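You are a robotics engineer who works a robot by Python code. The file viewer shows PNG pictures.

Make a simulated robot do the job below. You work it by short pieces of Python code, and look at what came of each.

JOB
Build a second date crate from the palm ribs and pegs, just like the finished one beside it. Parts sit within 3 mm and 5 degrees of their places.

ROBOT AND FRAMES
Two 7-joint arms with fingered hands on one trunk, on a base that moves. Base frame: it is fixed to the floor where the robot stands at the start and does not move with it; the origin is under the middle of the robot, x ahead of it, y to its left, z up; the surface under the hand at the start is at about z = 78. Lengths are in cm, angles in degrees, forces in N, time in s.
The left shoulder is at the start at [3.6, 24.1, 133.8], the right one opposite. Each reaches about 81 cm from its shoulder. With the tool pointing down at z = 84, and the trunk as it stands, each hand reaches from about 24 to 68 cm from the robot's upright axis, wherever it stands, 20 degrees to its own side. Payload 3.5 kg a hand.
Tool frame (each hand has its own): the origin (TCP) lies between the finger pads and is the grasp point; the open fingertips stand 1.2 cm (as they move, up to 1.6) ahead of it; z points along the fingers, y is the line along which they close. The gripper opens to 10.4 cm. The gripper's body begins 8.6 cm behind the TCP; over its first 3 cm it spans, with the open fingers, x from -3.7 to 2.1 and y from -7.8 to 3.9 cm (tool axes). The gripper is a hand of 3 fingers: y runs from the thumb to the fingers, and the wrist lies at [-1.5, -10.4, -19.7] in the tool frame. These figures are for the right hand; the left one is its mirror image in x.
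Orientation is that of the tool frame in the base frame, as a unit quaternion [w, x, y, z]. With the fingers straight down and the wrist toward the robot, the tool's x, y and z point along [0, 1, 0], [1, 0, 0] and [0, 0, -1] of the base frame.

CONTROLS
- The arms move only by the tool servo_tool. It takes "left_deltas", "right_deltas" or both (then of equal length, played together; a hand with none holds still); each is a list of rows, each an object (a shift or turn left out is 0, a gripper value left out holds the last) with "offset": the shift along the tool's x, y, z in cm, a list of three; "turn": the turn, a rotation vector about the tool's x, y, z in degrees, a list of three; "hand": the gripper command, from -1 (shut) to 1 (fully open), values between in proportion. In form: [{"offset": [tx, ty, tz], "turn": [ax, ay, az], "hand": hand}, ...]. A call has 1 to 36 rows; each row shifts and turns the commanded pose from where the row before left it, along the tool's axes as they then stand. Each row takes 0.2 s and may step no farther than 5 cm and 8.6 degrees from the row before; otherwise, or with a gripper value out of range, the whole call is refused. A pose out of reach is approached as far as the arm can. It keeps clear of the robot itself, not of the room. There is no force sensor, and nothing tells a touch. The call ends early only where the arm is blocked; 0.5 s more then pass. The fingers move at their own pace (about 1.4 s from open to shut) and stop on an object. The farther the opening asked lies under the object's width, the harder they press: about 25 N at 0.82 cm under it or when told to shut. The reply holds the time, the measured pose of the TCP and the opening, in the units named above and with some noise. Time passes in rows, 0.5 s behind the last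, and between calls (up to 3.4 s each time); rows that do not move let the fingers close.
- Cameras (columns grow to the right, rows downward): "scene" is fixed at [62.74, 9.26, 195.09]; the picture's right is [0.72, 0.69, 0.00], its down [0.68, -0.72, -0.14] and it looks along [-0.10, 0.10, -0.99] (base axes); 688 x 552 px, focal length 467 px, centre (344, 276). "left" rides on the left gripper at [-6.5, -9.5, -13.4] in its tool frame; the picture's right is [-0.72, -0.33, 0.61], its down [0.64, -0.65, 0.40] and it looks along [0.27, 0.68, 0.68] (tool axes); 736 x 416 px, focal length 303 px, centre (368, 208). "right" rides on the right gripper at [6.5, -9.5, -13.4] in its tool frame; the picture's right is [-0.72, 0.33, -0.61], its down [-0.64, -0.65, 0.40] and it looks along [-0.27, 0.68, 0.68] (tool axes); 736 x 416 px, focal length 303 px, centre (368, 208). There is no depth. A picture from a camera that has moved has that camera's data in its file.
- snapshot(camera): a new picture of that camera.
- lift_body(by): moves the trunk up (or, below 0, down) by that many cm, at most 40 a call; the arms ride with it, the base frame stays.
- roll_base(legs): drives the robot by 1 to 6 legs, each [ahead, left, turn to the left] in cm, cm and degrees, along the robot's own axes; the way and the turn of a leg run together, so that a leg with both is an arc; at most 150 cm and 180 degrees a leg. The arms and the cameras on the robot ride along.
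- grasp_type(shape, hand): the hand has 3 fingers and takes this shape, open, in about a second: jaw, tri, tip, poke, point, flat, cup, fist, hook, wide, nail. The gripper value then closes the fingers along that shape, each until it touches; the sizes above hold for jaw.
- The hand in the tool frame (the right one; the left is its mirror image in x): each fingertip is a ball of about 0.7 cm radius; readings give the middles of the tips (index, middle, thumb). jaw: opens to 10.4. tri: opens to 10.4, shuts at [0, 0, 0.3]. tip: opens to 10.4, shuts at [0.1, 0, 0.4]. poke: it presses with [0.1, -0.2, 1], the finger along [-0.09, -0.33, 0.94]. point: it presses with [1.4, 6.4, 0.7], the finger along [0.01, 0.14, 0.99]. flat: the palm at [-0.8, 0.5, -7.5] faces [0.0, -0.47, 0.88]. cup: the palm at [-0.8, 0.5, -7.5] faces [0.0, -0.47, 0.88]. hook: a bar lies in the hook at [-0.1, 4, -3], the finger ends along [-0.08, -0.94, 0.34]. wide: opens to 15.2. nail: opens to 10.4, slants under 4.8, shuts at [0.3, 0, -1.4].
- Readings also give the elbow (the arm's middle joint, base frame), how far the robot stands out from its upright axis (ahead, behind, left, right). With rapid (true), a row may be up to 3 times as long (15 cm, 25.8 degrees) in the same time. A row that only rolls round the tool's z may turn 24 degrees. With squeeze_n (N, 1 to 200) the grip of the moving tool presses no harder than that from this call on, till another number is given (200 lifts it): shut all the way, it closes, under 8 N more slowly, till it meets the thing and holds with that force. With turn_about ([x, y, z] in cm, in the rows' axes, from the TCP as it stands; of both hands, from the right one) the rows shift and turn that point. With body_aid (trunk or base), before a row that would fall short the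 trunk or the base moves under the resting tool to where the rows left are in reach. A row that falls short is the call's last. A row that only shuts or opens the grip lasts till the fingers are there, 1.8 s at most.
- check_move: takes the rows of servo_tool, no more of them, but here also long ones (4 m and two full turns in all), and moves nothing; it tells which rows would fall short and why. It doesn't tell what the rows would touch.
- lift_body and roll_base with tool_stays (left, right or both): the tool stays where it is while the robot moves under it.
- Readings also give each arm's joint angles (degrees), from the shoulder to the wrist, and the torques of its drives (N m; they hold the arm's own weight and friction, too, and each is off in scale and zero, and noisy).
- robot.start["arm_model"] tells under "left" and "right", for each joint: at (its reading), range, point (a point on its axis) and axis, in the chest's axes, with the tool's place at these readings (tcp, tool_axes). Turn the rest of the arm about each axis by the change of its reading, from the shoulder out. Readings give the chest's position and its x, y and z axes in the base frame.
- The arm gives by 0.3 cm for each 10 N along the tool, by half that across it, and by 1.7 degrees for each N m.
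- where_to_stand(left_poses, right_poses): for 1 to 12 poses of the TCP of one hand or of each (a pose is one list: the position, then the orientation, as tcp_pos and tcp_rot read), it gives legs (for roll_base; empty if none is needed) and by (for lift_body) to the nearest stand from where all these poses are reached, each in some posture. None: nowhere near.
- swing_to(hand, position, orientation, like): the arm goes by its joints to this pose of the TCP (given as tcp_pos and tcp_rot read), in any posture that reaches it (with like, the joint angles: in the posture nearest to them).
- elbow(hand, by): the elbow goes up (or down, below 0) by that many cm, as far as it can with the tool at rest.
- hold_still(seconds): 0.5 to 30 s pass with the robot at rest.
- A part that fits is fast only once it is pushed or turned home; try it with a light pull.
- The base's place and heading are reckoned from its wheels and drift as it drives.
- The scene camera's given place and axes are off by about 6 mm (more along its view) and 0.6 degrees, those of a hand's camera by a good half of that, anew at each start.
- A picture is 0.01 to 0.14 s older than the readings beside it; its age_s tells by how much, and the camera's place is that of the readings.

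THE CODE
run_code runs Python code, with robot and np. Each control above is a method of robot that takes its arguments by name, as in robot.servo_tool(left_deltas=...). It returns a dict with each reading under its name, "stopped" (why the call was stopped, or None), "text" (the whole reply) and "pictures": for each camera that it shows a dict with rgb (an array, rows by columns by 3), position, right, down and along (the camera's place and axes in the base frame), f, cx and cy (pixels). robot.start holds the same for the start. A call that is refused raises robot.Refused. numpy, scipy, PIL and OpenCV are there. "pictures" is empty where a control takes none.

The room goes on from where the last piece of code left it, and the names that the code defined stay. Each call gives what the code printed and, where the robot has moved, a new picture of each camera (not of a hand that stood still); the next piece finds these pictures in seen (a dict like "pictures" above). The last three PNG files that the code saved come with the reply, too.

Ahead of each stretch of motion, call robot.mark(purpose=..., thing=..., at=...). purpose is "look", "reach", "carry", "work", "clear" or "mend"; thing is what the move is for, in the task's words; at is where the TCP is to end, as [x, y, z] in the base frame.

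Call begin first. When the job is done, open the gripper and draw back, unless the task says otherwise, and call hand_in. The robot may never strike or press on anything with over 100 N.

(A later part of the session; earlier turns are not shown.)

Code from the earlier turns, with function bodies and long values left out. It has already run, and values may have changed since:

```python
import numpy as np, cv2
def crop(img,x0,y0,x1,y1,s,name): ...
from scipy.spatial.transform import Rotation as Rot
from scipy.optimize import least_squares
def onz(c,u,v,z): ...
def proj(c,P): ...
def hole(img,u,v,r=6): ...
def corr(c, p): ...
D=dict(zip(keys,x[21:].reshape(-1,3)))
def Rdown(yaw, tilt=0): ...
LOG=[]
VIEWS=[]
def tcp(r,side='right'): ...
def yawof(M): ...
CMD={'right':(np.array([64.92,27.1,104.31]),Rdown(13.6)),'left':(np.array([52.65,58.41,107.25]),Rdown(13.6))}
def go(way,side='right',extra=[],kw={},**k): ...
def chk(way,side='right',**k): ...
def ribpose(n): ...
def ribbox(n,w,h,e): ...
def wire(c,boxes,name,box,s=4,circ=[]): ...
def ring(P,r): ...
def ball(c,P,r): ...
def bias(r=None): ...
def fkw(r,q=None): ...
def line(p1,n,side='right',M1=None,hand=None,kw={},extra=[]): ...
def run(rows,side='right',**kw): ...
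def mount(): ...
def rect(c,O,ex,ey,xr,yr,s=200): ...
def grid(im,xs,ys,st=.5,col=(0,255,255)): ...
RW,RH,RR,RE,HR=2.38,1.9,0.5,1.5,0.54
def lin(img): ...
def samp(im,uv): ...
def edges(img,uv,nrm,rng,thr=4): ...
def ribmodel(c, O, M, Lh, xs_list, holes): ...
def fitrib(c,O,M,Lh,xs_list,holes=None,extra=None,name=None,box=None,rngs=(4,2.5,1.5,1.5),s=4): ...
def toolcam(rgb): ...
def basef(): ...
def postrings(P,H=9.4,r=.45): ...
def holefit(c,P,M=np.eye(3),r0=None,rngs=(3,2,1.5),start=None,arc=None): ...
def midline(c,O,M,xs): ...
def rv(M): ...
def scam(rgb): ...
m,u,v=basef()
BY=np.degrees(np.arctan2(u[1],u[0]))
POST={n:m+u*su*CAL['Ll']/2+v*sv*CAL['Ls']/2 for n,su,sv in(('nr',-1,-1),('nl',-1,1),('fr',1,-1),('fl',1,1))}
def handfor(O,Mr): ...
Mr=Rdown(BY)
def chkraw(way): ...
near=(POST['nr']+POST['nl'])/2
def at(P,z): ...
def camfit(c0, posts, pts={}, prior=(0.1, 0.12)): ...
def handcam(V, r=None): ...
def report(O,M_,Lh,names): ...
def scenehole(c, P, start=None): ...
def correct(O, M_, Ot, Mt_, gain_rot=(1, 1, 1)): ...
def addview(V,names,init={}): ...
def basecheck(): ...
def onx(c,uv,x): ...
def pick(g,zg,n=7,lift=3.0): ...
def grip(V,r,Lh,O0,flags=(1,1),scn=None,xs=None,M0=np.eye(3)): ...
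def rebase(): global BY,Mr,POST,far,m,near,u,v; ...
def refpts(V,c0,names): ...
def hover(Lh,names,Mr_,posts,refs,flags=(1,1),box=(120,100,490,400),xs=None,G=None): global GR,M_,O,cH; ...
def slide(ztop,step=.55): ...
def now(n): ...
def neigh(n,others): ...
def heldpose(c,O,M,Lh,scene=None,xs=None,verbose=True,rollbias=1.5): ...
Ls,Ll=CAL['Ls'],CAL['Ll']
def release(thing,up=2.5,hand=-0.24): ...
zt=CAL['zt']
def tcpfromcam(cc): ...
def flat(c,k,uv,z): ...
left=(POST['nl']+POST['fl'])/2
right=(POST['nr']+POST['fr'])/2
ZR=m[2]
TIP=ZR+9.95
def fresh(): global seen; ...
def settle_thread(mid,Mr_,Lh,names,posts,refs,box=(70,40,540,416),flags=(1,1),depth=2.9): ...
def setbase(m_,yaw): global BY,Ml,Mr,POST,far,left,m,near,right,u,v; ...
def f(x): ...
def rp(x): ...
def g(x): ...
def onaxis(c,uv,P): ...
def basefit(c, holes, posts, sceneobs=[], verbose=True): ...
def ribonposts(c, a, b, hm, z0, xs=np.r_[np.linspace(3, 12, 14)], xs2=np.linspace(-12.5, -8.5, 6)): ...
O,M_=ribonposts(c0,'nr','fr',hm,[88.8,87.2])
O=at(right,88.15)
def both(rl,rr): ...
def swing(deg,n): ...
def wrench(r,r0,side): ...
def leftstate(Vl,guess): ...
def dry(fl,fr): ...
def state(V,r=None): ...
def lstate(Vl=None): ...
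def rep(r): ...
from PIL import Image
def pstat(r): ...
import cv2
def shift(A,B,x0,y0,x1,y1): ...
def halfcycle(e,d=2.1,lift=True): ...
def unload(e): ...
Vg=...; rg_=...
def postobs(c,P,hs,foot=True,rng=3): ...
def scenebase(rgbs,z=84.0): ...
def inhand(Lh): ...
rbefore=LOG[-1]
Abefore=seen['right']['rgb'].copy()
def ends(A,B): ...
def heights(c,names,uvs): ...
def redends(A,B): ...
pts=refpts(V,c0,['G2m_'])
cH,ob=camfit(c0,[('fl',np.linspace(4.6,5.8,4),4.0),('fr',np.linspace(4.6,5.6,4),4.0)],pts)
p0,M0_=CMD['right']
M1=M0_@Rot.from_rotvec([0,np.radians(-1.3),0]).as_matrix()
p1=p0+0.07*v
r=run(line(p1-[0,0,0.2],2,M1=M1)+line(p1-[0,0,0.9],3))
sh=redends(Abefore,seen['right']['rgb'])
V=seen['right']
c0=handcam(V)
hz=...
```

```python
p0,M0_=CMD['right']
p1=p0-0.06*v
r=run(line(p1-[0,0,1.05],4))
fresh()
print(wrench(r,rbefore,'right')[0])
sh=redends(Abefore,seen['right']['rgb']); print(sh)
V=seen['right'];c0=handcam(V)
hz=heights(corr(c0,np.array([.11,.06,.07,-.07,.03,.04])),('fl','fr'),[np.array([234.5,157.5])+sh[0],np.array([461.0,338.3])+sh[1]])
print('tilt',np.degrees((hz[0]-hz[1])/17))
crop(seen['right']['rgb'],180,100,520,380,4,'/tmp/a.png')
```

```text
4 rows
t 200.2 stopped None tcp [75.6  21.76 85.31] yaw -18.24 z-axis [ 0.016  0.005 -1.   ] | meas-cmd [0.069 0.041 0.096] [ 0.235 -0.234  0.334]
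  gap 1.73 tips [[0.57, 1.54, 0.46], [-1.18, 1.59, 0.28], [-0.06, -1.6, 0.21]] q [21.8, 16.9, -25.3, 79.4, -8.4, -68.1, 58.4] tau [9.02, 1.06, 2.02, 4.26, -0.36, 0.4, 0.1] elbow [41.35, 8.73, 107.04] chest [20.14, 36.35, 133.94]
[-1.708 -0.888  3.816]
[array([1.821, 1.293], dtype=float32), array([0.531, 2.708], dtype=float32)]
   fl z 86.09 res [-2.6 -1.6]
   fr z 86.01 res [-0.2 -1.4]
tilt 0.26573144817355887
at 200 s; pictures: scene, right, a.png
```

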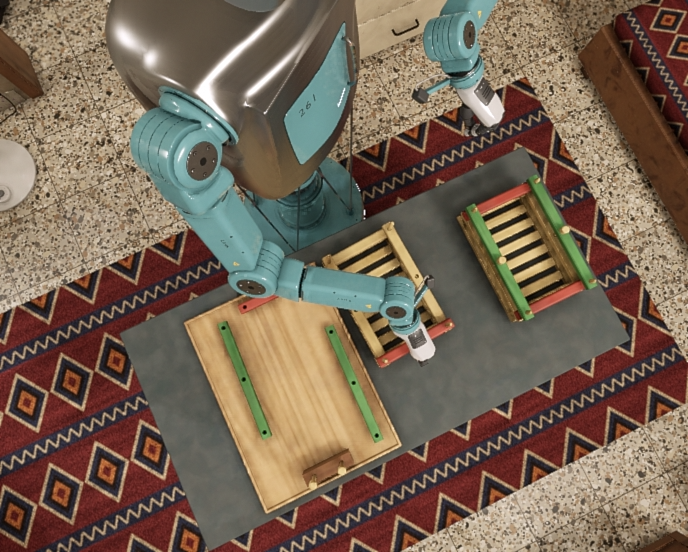

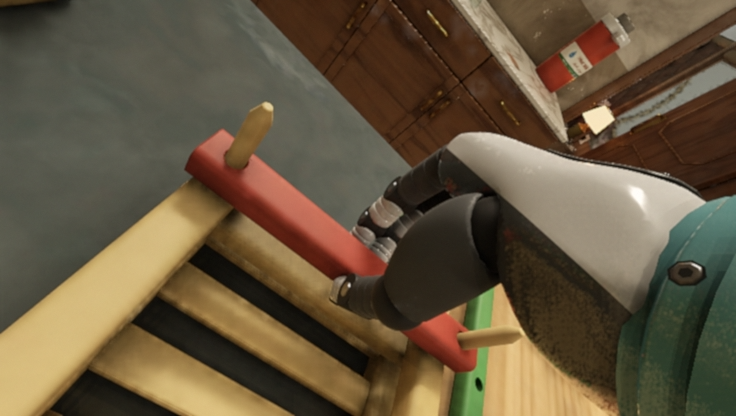

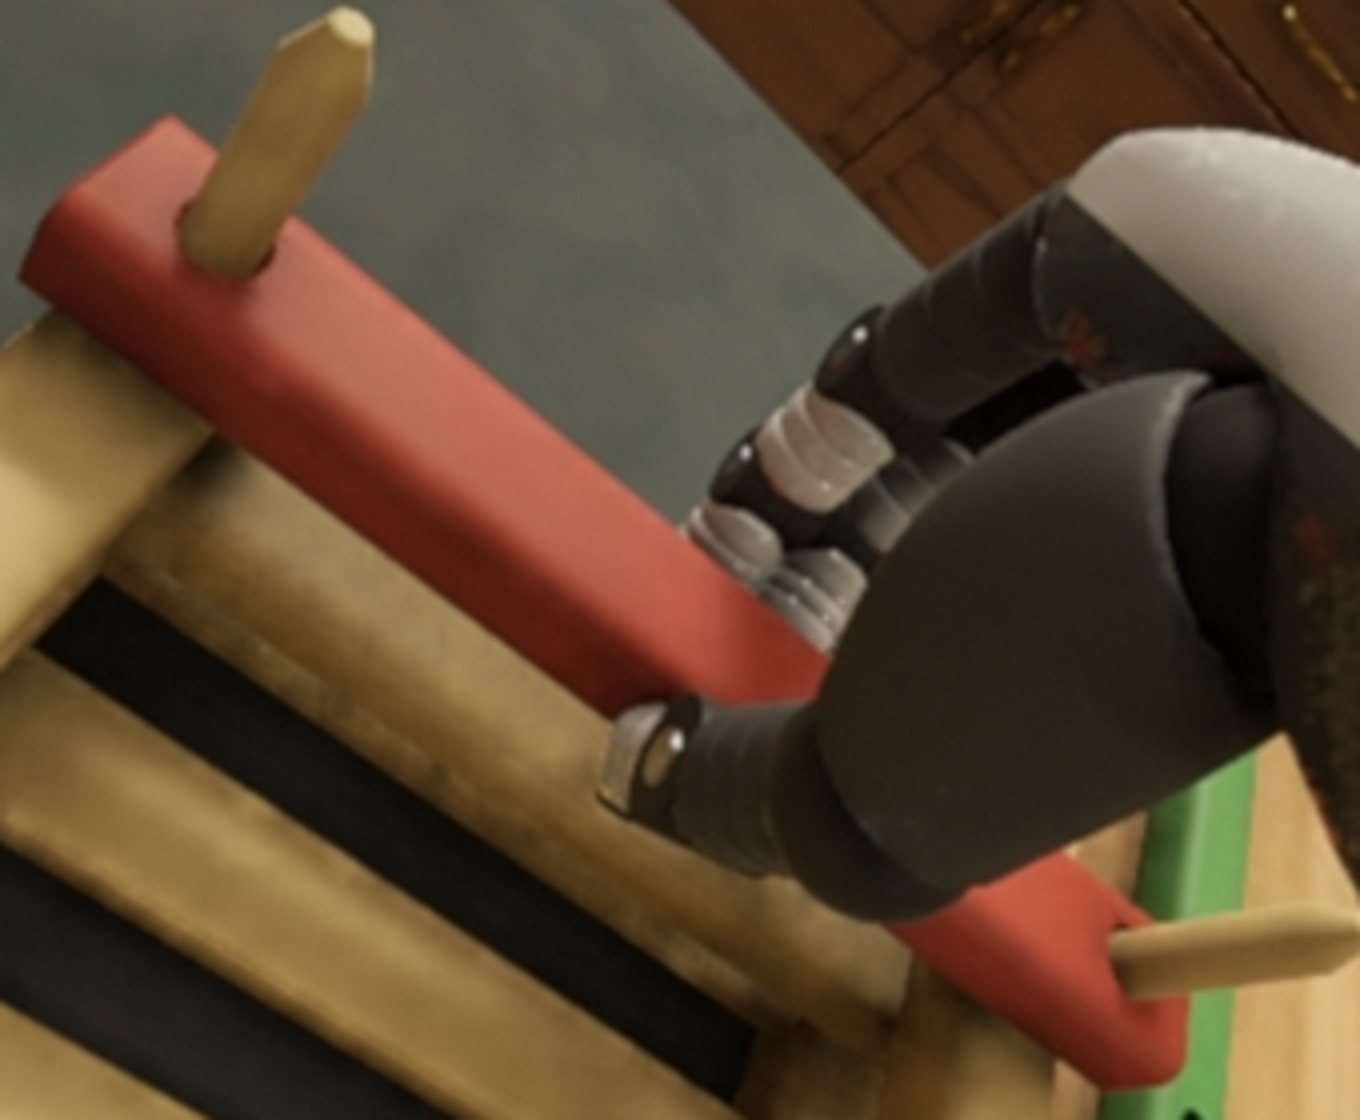

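```python
c,y=ribpose('R2'); M=Rdown(y); print(c,y)
cR=handcam(Vg,rg_)
# picture taken while gripping R1: rim and R2 visible
crop(Vg['rgb'],0,0,330,220,4,'/tmp/a.png')
for k,Vv in enumerate(VIEWS): print(k,Vv['n'],np.round(Vv['cc']['position'],1), 'rgb' in Vv['cc'])
cs=VIEWS[0]['cc']
crop(cs['rgb'],205,250,335,335,9,'/tmp/b.png')
```

```text
[42.553  7.577 80.555] -20.852226178083498
0 scene [ 62.8   9.7 196.4] True
1 left [ 28.7   8.4 120.3] True
2 right [ 33.  -12.6 117.9] True
3 right [ 54.   31.  117.9] True
4 left [ 44.7  50.4 120.4] True
5 right [ 34.9 -22.2 101.6] True
6 right [ 38.1 -22.1  96.5] True
7 right [ 37.7 -23.   97.6] True
8 right [ 68.2  31.4 106.1] True
9 right [ 65.5  -8.3 102.5] True
10 right [ 43.2  40.  106. ] True
11 right [49.7 -2.7 97.6] True
12 right [ 47.7 -15.1  97.5] True
at 200 s; pictures: a.png, b.png
```

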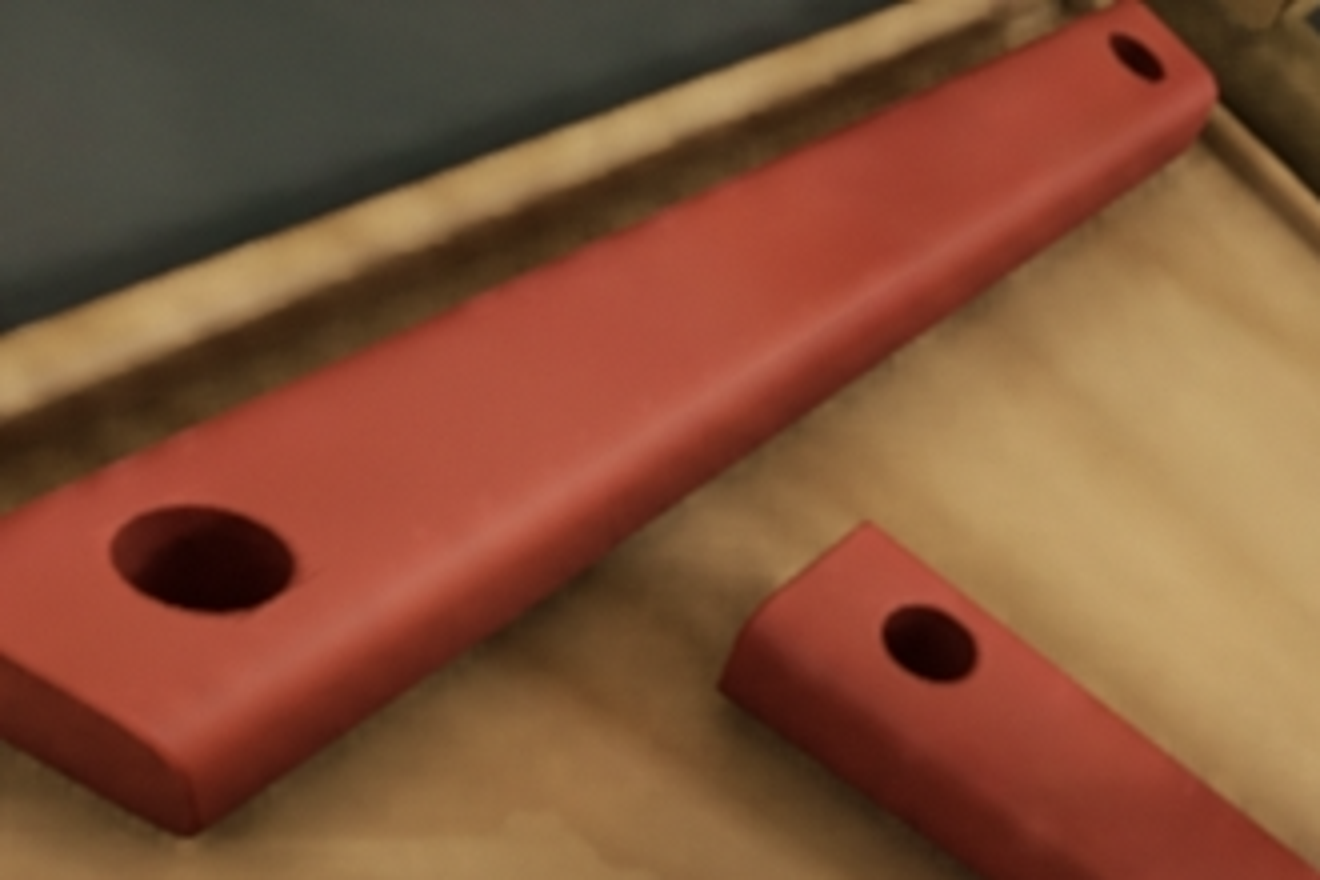

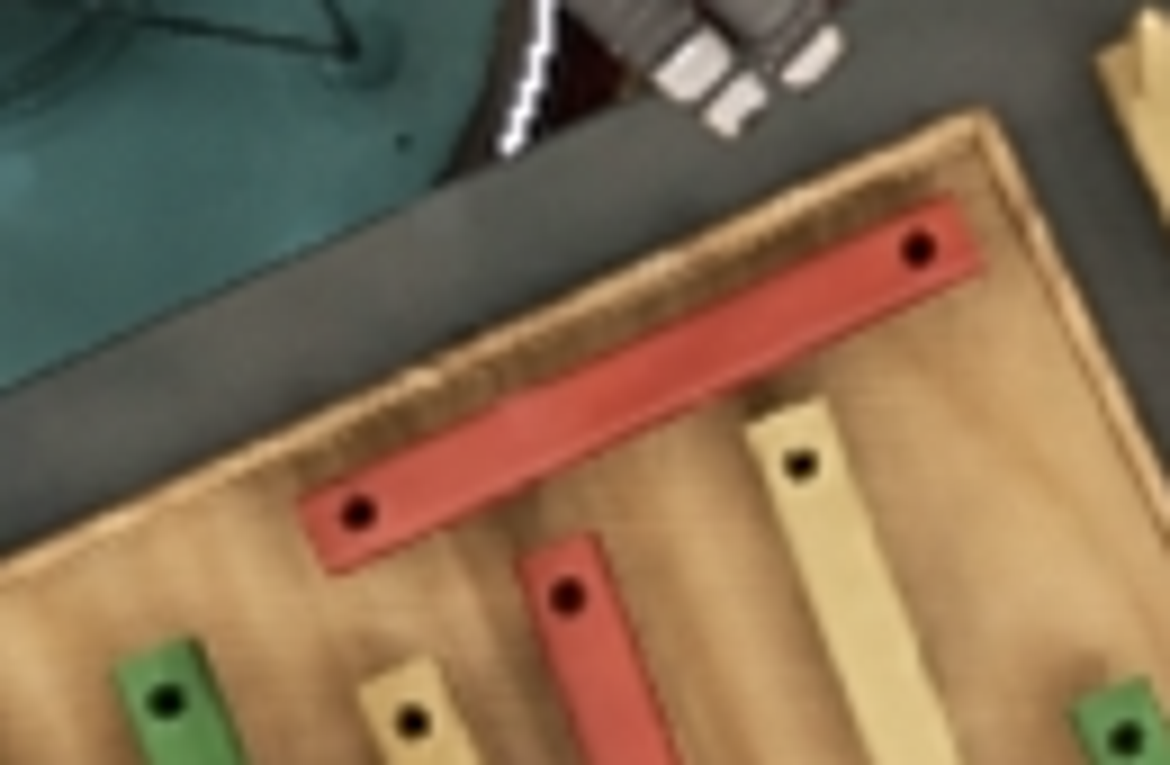

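```python
for z in [79.0,79.3,79.6,79.9,80.2]:
    a=[((onz(cR,*uv,z)-c)@M)[:2] for uv in [(-0.5,94),(124.5,45.75),(224.5,7)]]
    b=[((onz(cs,*uv,z)-c)@M)[:2] for uv in [(252.3,291.5),(304.5,266.2)]]
    print(z,np.round(a,2).tolist(),np.round(b,2).tolist())
# rim edges in hand picture at x=500: outer 160, inner top 212, floor joint 245
for z,uv in [(79.4,(124.5,150/4-.5)),(79.4,(124.5,210/4-.5)),(78.65,(124.5,245/4-.5))]:
    print(((onz(cR,*uv,z)-c)@M)[:2])
p=CMD['right'][0]
way=[(p+[-1,-1,6.5],Rdown(-18.5)),(np.array([60,14,93.0]),Rdown(-19.5)),(at(c,88.5)+[3,1,0],Rdown(y)),(at(c,83.8),Rdown(y))]
chk([(p+[0,0,2.5],CMD['right'][1])]+way+[(at(c,80),Rdown(y)),(at(c,86),Rdown(y)),(at(c,93)+[1,6,0],Rdown(y)),(at(near,93),Rdown(-19)),(at(near,85.3),Rdown(-19))],vmax=4)
```

```text
79.0 [[-7.32, -2.92], [-1.68, -2.88], [6.55, -2.84]] [[-5.38, -2.88], [9.23, -3.04]]
79.3 [[-7.46, -2.72], [-1.93, -2.69], [6.12, -2.65]] [[-5.35, -2.82], [9.23, -2.99]]
79.6 [[-7.6, -2.53], [-2.19, -2.5], [5.7, -2.46]] [[-5.31, -2.77], [9.23, -2.93]]
79.9 [[-7.73, -2.34], [-2.44, -2.3], [5.27, -2.26]] [[-5.27, -2.72], [9.23, -2.88]]
80.2 [[-7.87, -2.14], [-2.7, -2.11], [4.85, -2.07]] [[-5.23, -2.66], [9.23, -2.82]]
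[-1.575 -2.997]
[-2.328 -2.364]
[-2.157 -2.453]
26 right hand would fall short: row 18 (row 18: joint 4 at its end (1 is at the shoulder); short by 2.9 cm and 0.0 degrees; another posture of the arm reaches the last pose; with body_aid the robot looks for a place from which the rows are in reach)
right fingertips at the last pose, as now bent (base frame): [[51.6, 30.0, 84.8], [51.0, 28.4, 84.9], [48.4, 30.5, 84.9]]
at 200 s; pictures: scene
```

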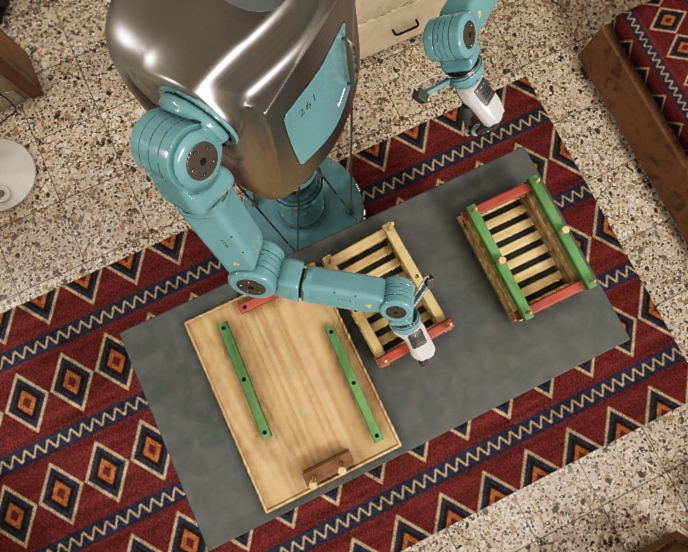

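```python
p=CMD['right'][0]
way=[(p+[-1,-1,6.5],Rdown(-18.5)),(np.array([62,13,92.5]),Rdown(-19.5)),(at(c,86.5)+[4,1,0],Rdown(y)),(at(c,83.6),Rdown(y))]
pre=[(p+[0,0,2.5],CMD['right'][1])]+way+[(at(c,80.2),Rdown(y))]
for post in ([(at(c,82),Rdown(y)),(at(c,87)+[3.5,-0.5,0],Rdown(y)),(np.array([51,11,93.]),Rdown(y)),(np.array([52,23,93.3]),Rdown(-20)),(at(near,92.4),Rdown(-19.5)),(at(near,85.3),Rdown(-19))],):
    chk(pre+post,vmax=4.6)
chkraw(pre+post)
```

```text
24 every row is in reach
right fingertips at the last pose, as now bent (base frame): [[51.6, 29.9, 84.8], [51.1, 28.4, 84.9], [48.4, 30.5, 84.9]]
every row is in reach
at 200 s; pictures: scene
```

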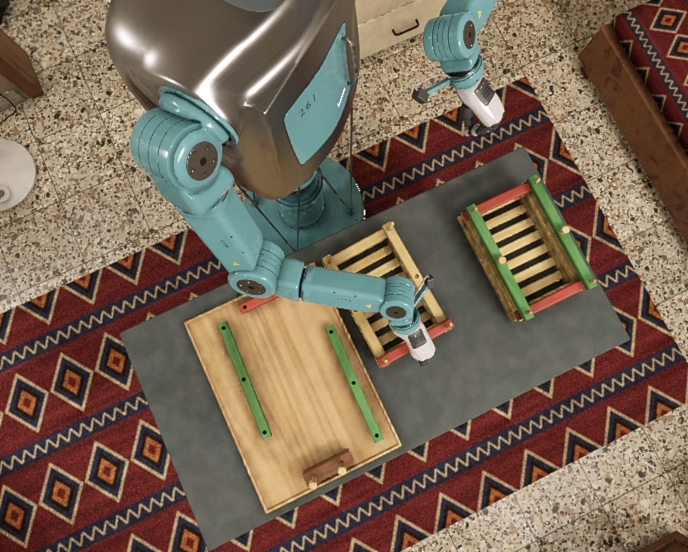

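```python
release("first red palm rib",hand=-0.35)
robot.mark(purpose="reach",thing="second red palm rib",at=[float(a) for a in at(c,80.2)])
r=go(way,vmax=3.3)
fresh()
ims=[seen['scene']['rgb']]
```

```text
5 rows
t 202.6 stopped None tcp [75.55 21.74 87.49] yaw -18.4 z-axis [ 0.018  0.003 -1.   ] | meas-cmd [ 0.019  0.021 -0.224] [ 0.143 -0.301  0.174]
  gap 3.26 tips [[0.63, 2.38, 0.45], [-1.13, 2.41, 0.4], [0.05, -2.5, 0.22]] q [22.2, 18.4, -25.6, 84.0, -6.6, -72.3, 57.8] tau [9.84, 1.93, 2.62, 5.1, -0.39, 0.26, 0.07] elbow [41.29, 8.28, 107.48] chest [20.14, 36.36, 134.01]
15 rows
t 206.1 stopped None tcp [42.66  7.36 83.4 ] yaw -20.78 z-axis [ 0.006 -0.001 -1.   ] | meas-cmd [ 0.107 -0.217 -0.2  ] [-0.059 -0.319  0.076]
  gap 3.26 tips [[0.63, 2.38, 0.45], [-1.13, 2.41, 0.4], [0.05, -2.5, 0.22]] q [-49.7, 32.3, -9.7, 126.0, -28.5, -55.8, 81.5] tau [-3.79, 2.57, 1.15, 4.95, -0.49, 0.04, 0.06] elbow [12.99, -6.04, 116.45] chest [19.99, 36.39, 134.1]
at 206 s; pictures: scene, right
```

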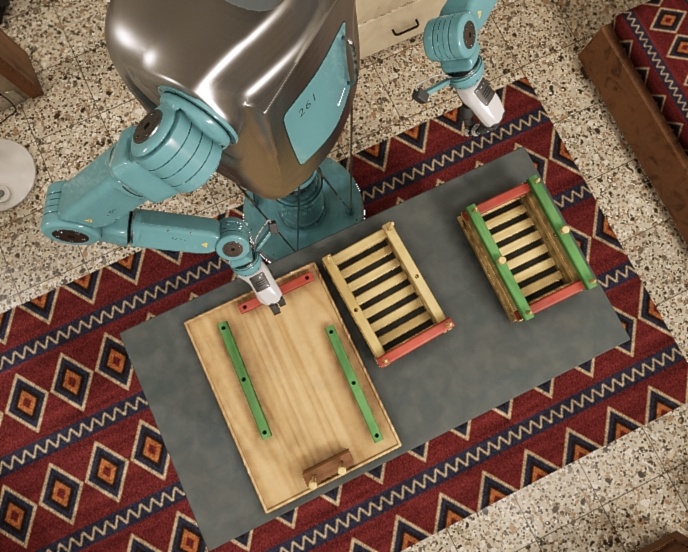

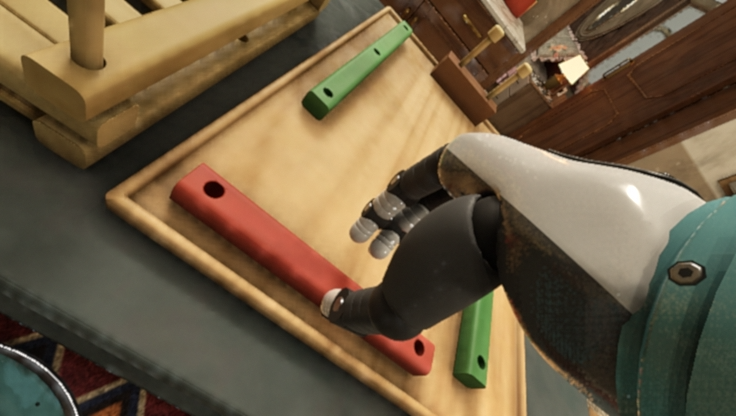

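```python
ims=[seen['scene']['rgb']]+[robot.snapshot(camera='scene')['pictures']['scene']['rgb'] for i in range(2)]
mm_,yy_=scenebase(ims); print(mm_,yy_,m,BY)
r=LOG[-1]; V=seen['right']; cR=handcam(V,r)
ha=holefit(cR,D['R2b'],start=hole(V['rgb'],214,189,16))[0]; hb=holefit(cR,D['R2a'],start=hole(V['rgb'],419,347,10))[0]
A=onz(cR,*ha,zt); B=onz(cR,*hb,zt); print(A-D['R2b'],B-D['R2a'],np.linalg.norm(A-B))
c2=((A+B)/2+c)/2; d=A-B; y2=(np.degrees(np.arctan2(d[1],d[0]))-90+y)/2; print(c2,y2)
if np.linalg.norm(c2-c)<0.3:
    b=np.array([0.08,-0.15,-0.1]); c3=c2+0.12*Rdown(y2)[:,1]
    r=run(line(at(c3,82.0)-b,4,M1=Rdown(y2))+line(at(c3,80.15)-b,6))
    bb,Bm=bias()
    if bb[2]<0.15 and np.linalg.norm(rv(Bm)[:2])<.7:
        r=run([dict(hand=-1)]);Vg=robot.snapshot(camera='right')['pictures']['right'];rg_=r
```

```text
L [[65.26, 33.98, 84.0], [65.27, 33.98, 84.0], [65.27, 33.98, 84.0]] R [[60.11, 17.85, 84.0], [60.12, 17.86, 84.0], [60.1, 17.84, 84.0]] dist 16.929054000830064
[62.688 25.913 84.   ] -17.724305664478322 [62.69  25.93  79.989] -17.6
[0.106 0.021 0.013] [0.103 0.02  0.002] 17.017337712271807
[42.605  7.587 80.559] -20.85499940933135
10 rows
t 208.4 stopped None tcp [42.79  7.54 80.4 ] yaw -20.62 z-axis [ 0.002  0.004 -1.   ] | meas-cmd [ 0.153 -0.154  0.15 ] [ 0.224 -0.124  0.238]
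  gap 3.39 tips [[0.63, 2.38, 0.45], [-1.13, 2.41, 0.4], [0.05, -2.5, 0.22]] q [-46.3, 29.8, -11.2, 119.0, -29.9, -51.8, 82.2] tau [-3.95, 2.58, 0.1, 1.63, 0.18, -0.19, -0.06] elbow [13.94, -4.58, 114.66] chest [20.02, 36.44, 134.17]
at 208 s; pictures: scene, right
```

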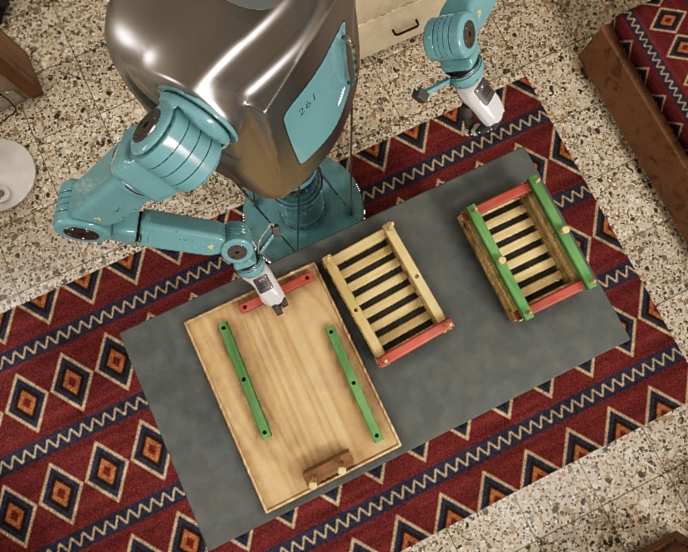

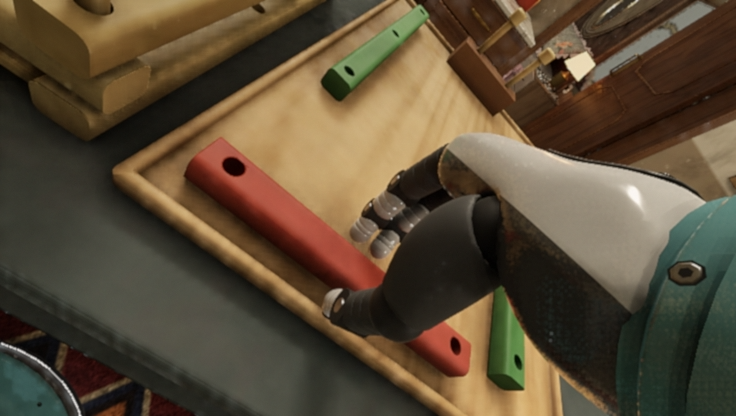

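```python
p0=CMD['right'][0]; ey=Rdown(y2)[:,1]
p1=p0+0.12*ey
r=run(line(at(p1,80.6),1)+line(at(p1,80.6),2,hand=-0.48)+line(at(p1,80.2),2))
bb,Bm=bias()
print(wrench(r,LOG[-3],'right')[0])
if tcp(r)[0][2]<80.28:
    r=run([dict(hand=-1)]);Vg=robot.snapshot(camera='right')['pictures']['right'];rg_=r
    print(wrench(r,LOG[-4],'right')[0])
```

```text
5 rows
t 210.3 stopped None tcp [42.77  7.57 79.96] yaw -20.78 z-axis [ 0.006 -0.001 -1.   ] | meas-cmd [ 0.021 -0.082 -0.24 ] [-0.059 -0.319  0.079]
  gap 2.74 tips [[0.59, 2.02, 0.46], [-1.18, 1.97, 0.42], [0.02, -2.13, 0.33]] q [-45.6, 30.2, -12.1, 117.9, -30.9, -51.9, 83.6] tau [-3.4, 2.94, 1.65, 4.37, -0.32, 0.05, 0.02] elbow [13.71, -4.93, 114.46] chest [20.05, 36.34, 134.21]
[-1.547  0.279  3.51 ]
1 rows
t 211.3 stopped None tcp [42.76  7.56 79.94] yaw -20.78 z-axis [ 0.006 -0.001 -1.   ] | meas-cmd [ 0.011 -0.092 -0.26 ] [-0.059 -0.319  0.079]
  gap 2.09 tips [[0.58, 1.53, 0.37], [-1.12, 1.64, 0.37], [-0.06, -1.61, 0.17]] q [-45.6, 30.2, -12.1, 117.8, -30.9, -51.8, 83.5] tau [-2.96, 2.55, 1.47, 4.4, -0.49, 0.12, 0.09] elbow [13.71, -4.93, 114.46] chest [20.04, 36.34, 134.2]
[-2.319  0.099  3.667]
at 211 s; pictures: scene, right
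```

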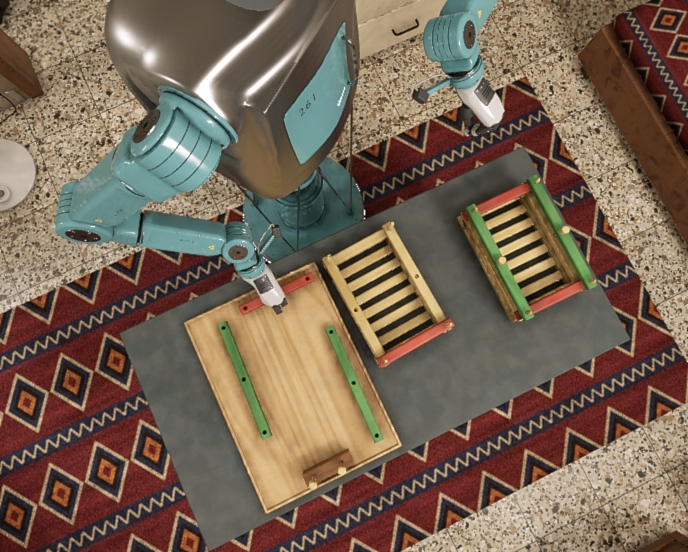

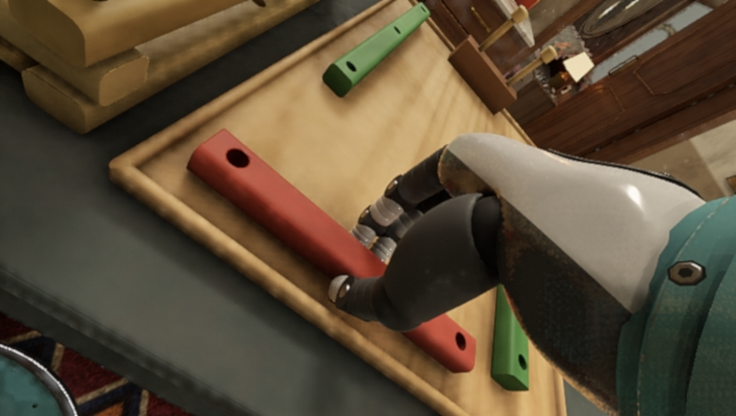

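```python
setbase(np.array([62.69,25.92,ZR]),-17.66)
D['Bm1']=at(right,84.0); D['Bm2']=at(left,84.0)
fresh()
GR=grip(seen['right'],LOG[-1],Ls,np.array([0,0,-.6]),(1,1),seen['scene']['rgb'])
ph,Mh=handfor(at(near,TIP+1.3+RH),Mr);p=CMD['right'][0]; M0_=CMD['right'][1]
print(ph,yawof(Mh),rv(Mr.T@Mh))
Mh=Rdown(yawof(Mh))
way=[(p+[0,0,1.5],M0_),(np.array([46,7,87.]),M0_),(np.array([51,11,93.]),M0_),(np.array([52,23,93.5]),Mh),(ph,Mh)]
chk(way+[(ph-[0,0,7.2],Mh)],vmax=3.0)
```

```text
res [ 0.09  0.06  0.34 -0.31  0.01  0.    0.3  -0.11  0.  ] nmid 14 hand px [[237.5, 157.7], [460.3, 340.8]] scene px [[306.9, 278.4], [244.9, 307.9]]
  grip [ 0.012  0.108 -0.628] [ 2.493  0.115 -0.16 ]
[49.746 30.027 92.507] -17.817309542414947 [-2.493 -0.115  0.16 ]
17 every row is in reach
right fingertips at the last pose, as now bent (base frame): [[51.5, 30.0, 84.7], [51.1, 28.4, 84.8], [48.3, 30.4, 84.9]]
at 211 s; pictures: scene
```

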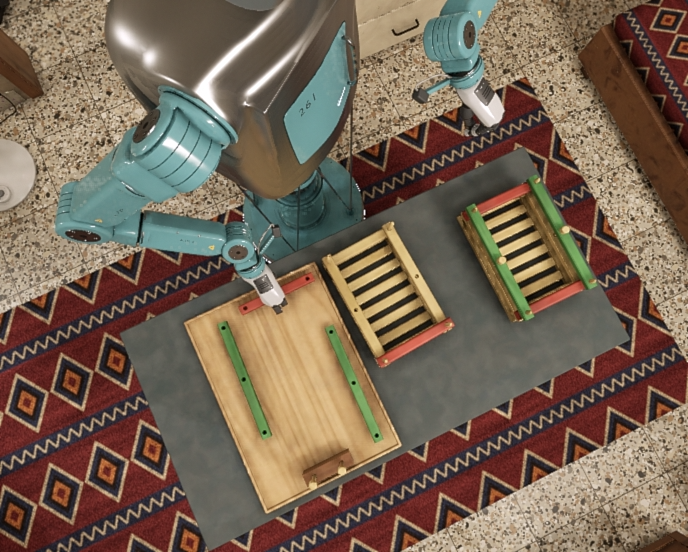

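```python
robot.mark(purpose="carry",thing="second red palm rib onto the near posts",at=[float(a) for a in at(ph,85.4)])
r=go(way,vmax=3.0,extra=[{}])
fresh()
cR=handcam(seen['right'])
for n in POST: print(n,proj(cR,at(POST[n],89.95)),proj(cR,at(POST[n],84)))
for k in ['Bm1','Bm2','G2a_','G2m_','G1a_']: print(k,proj(cR,D[k]))
Image.fromarray(seen['right']['rgb']).resize((1472,832),Image.LANCZOS).save('/tmp/right.png')
```

```text
16 rows
t 214.7 stopped None tcp [49.74 29.96 92.21] yaw -17.57 z-axis [ 0.002 -0.006 -1.   ] | meas-cmd [-0.006 -0.067 -0.297] [-0.345 -0.11   0.251]
  gap 1.81 tips [[0.5, 1.53, 0.4], [-1.03, 1.75, 0.45], [-0.06, -1.61, 0.17]] q [-8.3, 10.9, -43.1, 127.5, -36.1, -99.3, 65.2] tau [1.94, -1.84, 0.21, 5.46, -0.42, 0.32, 0.09] elbow [25.07, 8.99, 103.79] chest [20.06, 36.44, 134.15]
nr [425.921 345.072] [372.664 352.197]
nl [220.94 183.49] [195.668 223.47 ]
fr [466.051 147.936] [431.673 170.087]
fl [374.134  45.937] [345.158  81.074]
Bm1 [410.093 236.685]
Bm2 [293.537 130.245]
G2a_ [434.198 273.141]
G2m_ [453.289 211.855]
G1a_ [537.859 473.199]
at 215 s; pictures: scene, right, right.png
```

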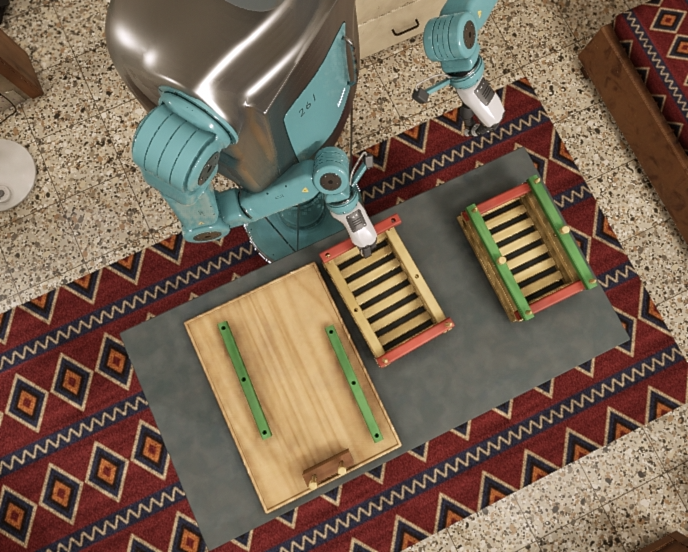

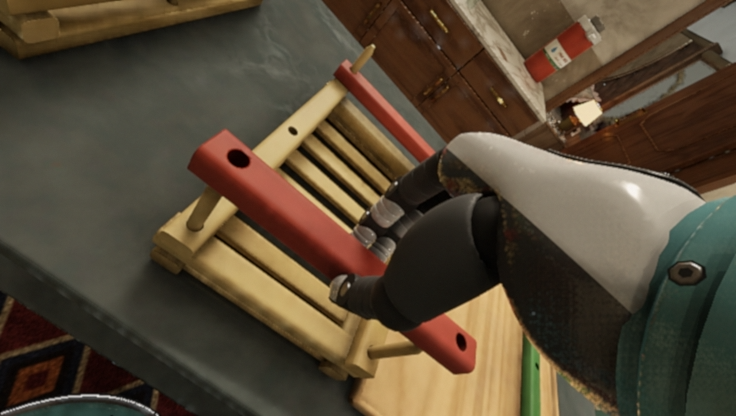

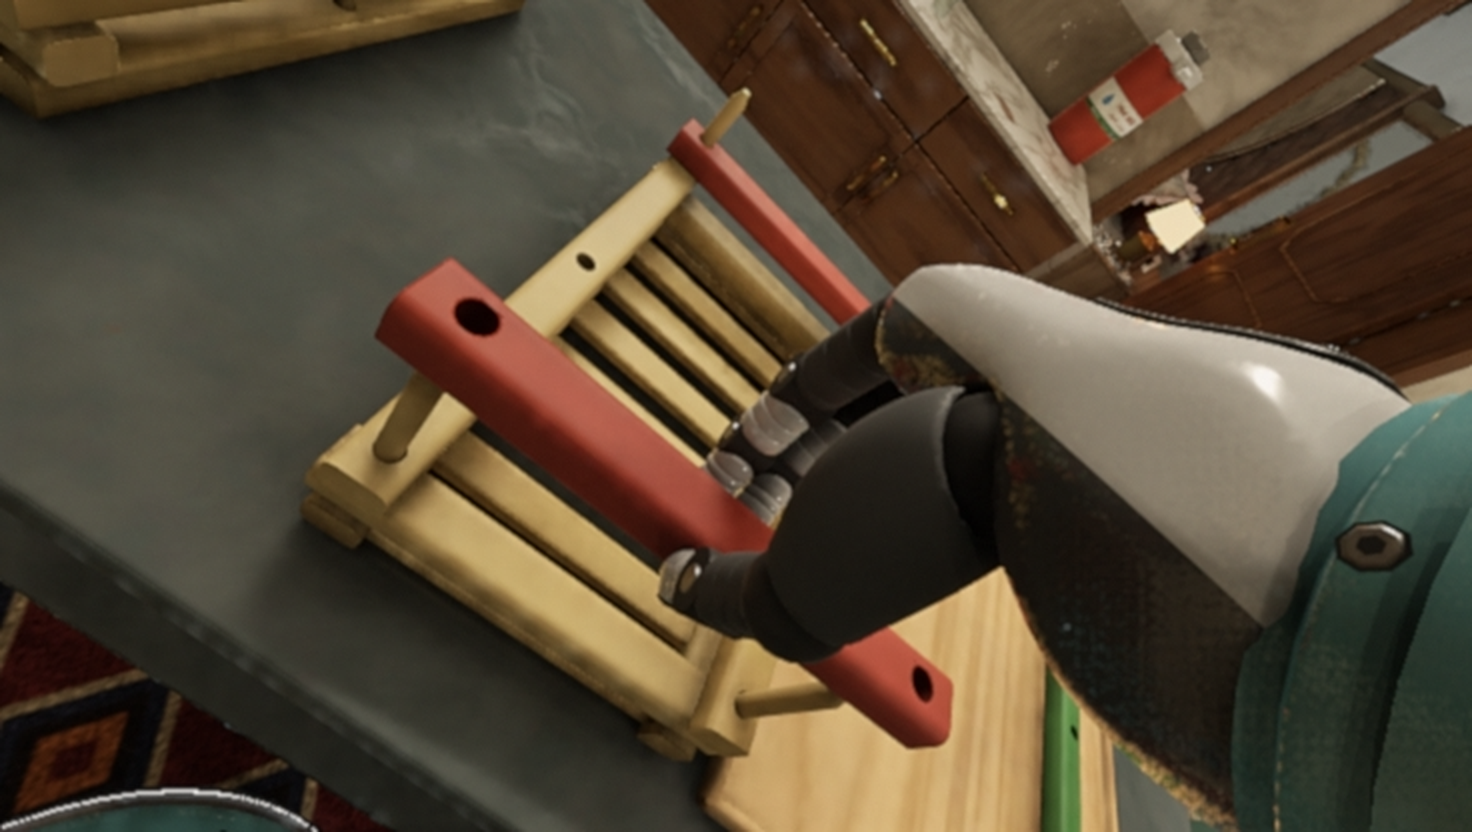

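```python
POSTS_N=[('nl',np.linspace(4.8,7.8,8),4.0),('nr',np.linspace(4.8,7.5,8),4.0),('fl',np.linspace(6.8,8.6,5),False)]
pts=hover(Ls,('nl','nr'),Mr,POSTS_N,['Bm2','G1m_'],box=(150,110,500,400))
```

```text
{'Bm2': array([-1.1,  0.2]), 'G1m_': array([-0.8, -1. ])}
  cam nz [ 0.064 -0.035  0.065 -0.021  0.081  0.014] post r [np.float64(0.471), np.float64(0.446), np.float64(0.484)] n [8, 8, 5]
   lat [-0.1 -0.  -0.1 -0.2 -0.1 -0.1 -0.1 -0.9] foot [-0.4 -0.3 -0.1  0.3  0.3  0.4  0.7]
   lat [ 0.8  0.5  0.5 -0.1 -0.1  0.  -0.  -0.2] foot [ 0.5  0.3  0.2  0.3  0.1 -0.1 -0.2]
   lat [0.1 0.  0.1 0.  0. ] foot 
  res [ 0.03  0.03 -0.   -0.04 -0.03 -0.1  -0.24 -0.32  0.  ] nmid 14 hand px [[238.3, 158.1], [460.8, 341.5]] scene px [[392.8, 220.0], [327.5, 255.2]]
  grip [-0.039  0.157 -0.601] [ 3.332 -0.341  0.343]  rib vs level [ 3.121 -0.638  0.258]
  nl: bottom off u,v = 0.022 -0.130  top 0.125 -0.109  bottom z 90.82
  nr: bottom off u,v = -0.050 -0.141  top 0.054 -0.120  bottom z 91.01
at 215 s; pictures: a.png, b.png
```

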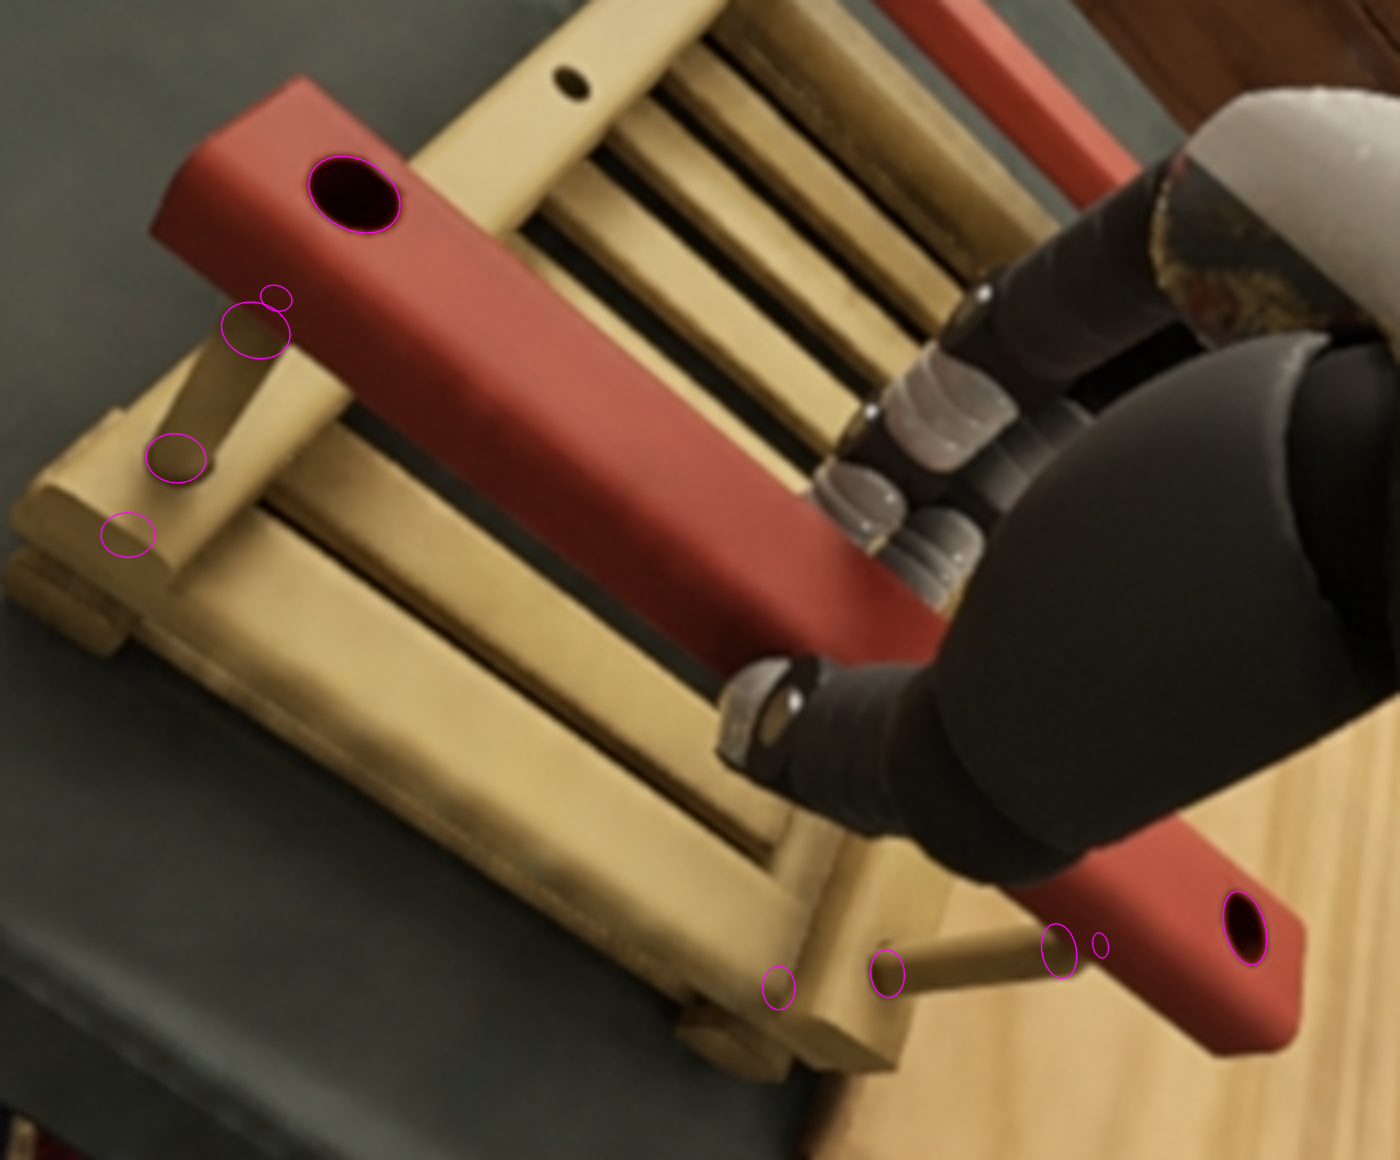

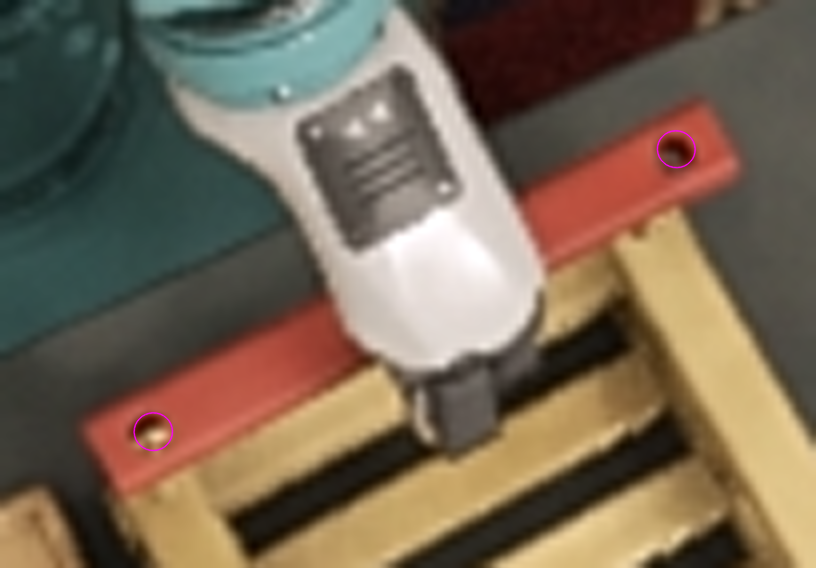

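```python
p1,M1=correct(O,M_,at(near,TIP+.45+RH),Mr,(.5,.9,.8));print('corr',p1-CMD['right'][0])
run(line(p1,2,M1=M1));fresh()
POSTS_N=[('nl',np.linspace(4.8,7.4,8),4.0),('nr',np.linspace(4.8,7.0,8),4.0),('fl',np.linspace(6.8,8.6,5),False)]
pts=hover(Ls,('nl','nr'),Mr,POSTS_N,['Bm2','G1m_'],box=(150,110,500,400))
```

```text
corr [-0.042  0.136 -0.526]
2 rows
t 215.6 stopped None tcp [49.72 30.12 91.83] yaw -17.42 z-axis [ 0.031  0.005 -1.   ] | meas-cmd [ 0.016 -0.043 -0.151] [ 0.217 -0.106  0.222]
  gap 1.81 tips [[0.5, 1.53, 0.4], [-1.03, 1.75, 0.45], [-0.06, -1.61, 0.17]] q [-9.3, 11.5, -43.8, 126.7, -37.5, -96.9, 67.2] tau [1.59, -1.29, -0.02, 4.88, -0.55, 0.33, 0.16] elbow [24.94, 8.64, 104.35] chest [20.06, 36.43, 134.15]
{'Bm2': array([-0.5, -0.6]), 'G1m_': array([-0.7, -1.3])}
  cam nz [ 0.02   0.009  0.085 -0.066  0.09  -0.018] post r [np.float64(0.468), np.float64(0.439), np.float64(0.491)] n [8, 8, 5]
   lat [ 0.  -0.2 -0.  -0.1 -0.2 -0.2 -0.1 -1.2] foot [-0.3 -0.2  0.2  0.2  0.   0.3  0.9]
   lat [ 0.8  0.7  0.5  0.3 -0.2 -0.2 -0.1 -0.1] foot [ 0.5  0.5  0.4  0.5  0.4  0.1 -0.3]
   lat [ 0.1  0.   0.1  0.2 -0.2] foot 
  res [-0.01 -0.01  0.07 -0.01 -0.   -0.02 -0.22  0.03 -0.  ] nmid 14 hand px [[238.3, 158.1], [460.8, 341.5]] scene px [[392.9, 219.8], [327.9, 254.7]]
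  grip [-0.049  0.145 -0.503] [ 3.947 -0.511  0.552]  rib vs level [2.355 0.309 0.277]
  nl: bottom off u,v = -0.038 0.028  top 0.040 0.018  bottom z 90.48
  nr: bottom off u,v = -0.122 0.016  top -0.044 0.006  bottom z 90.39
at 216 s; pictures: scene, right, a.png, b.png
```

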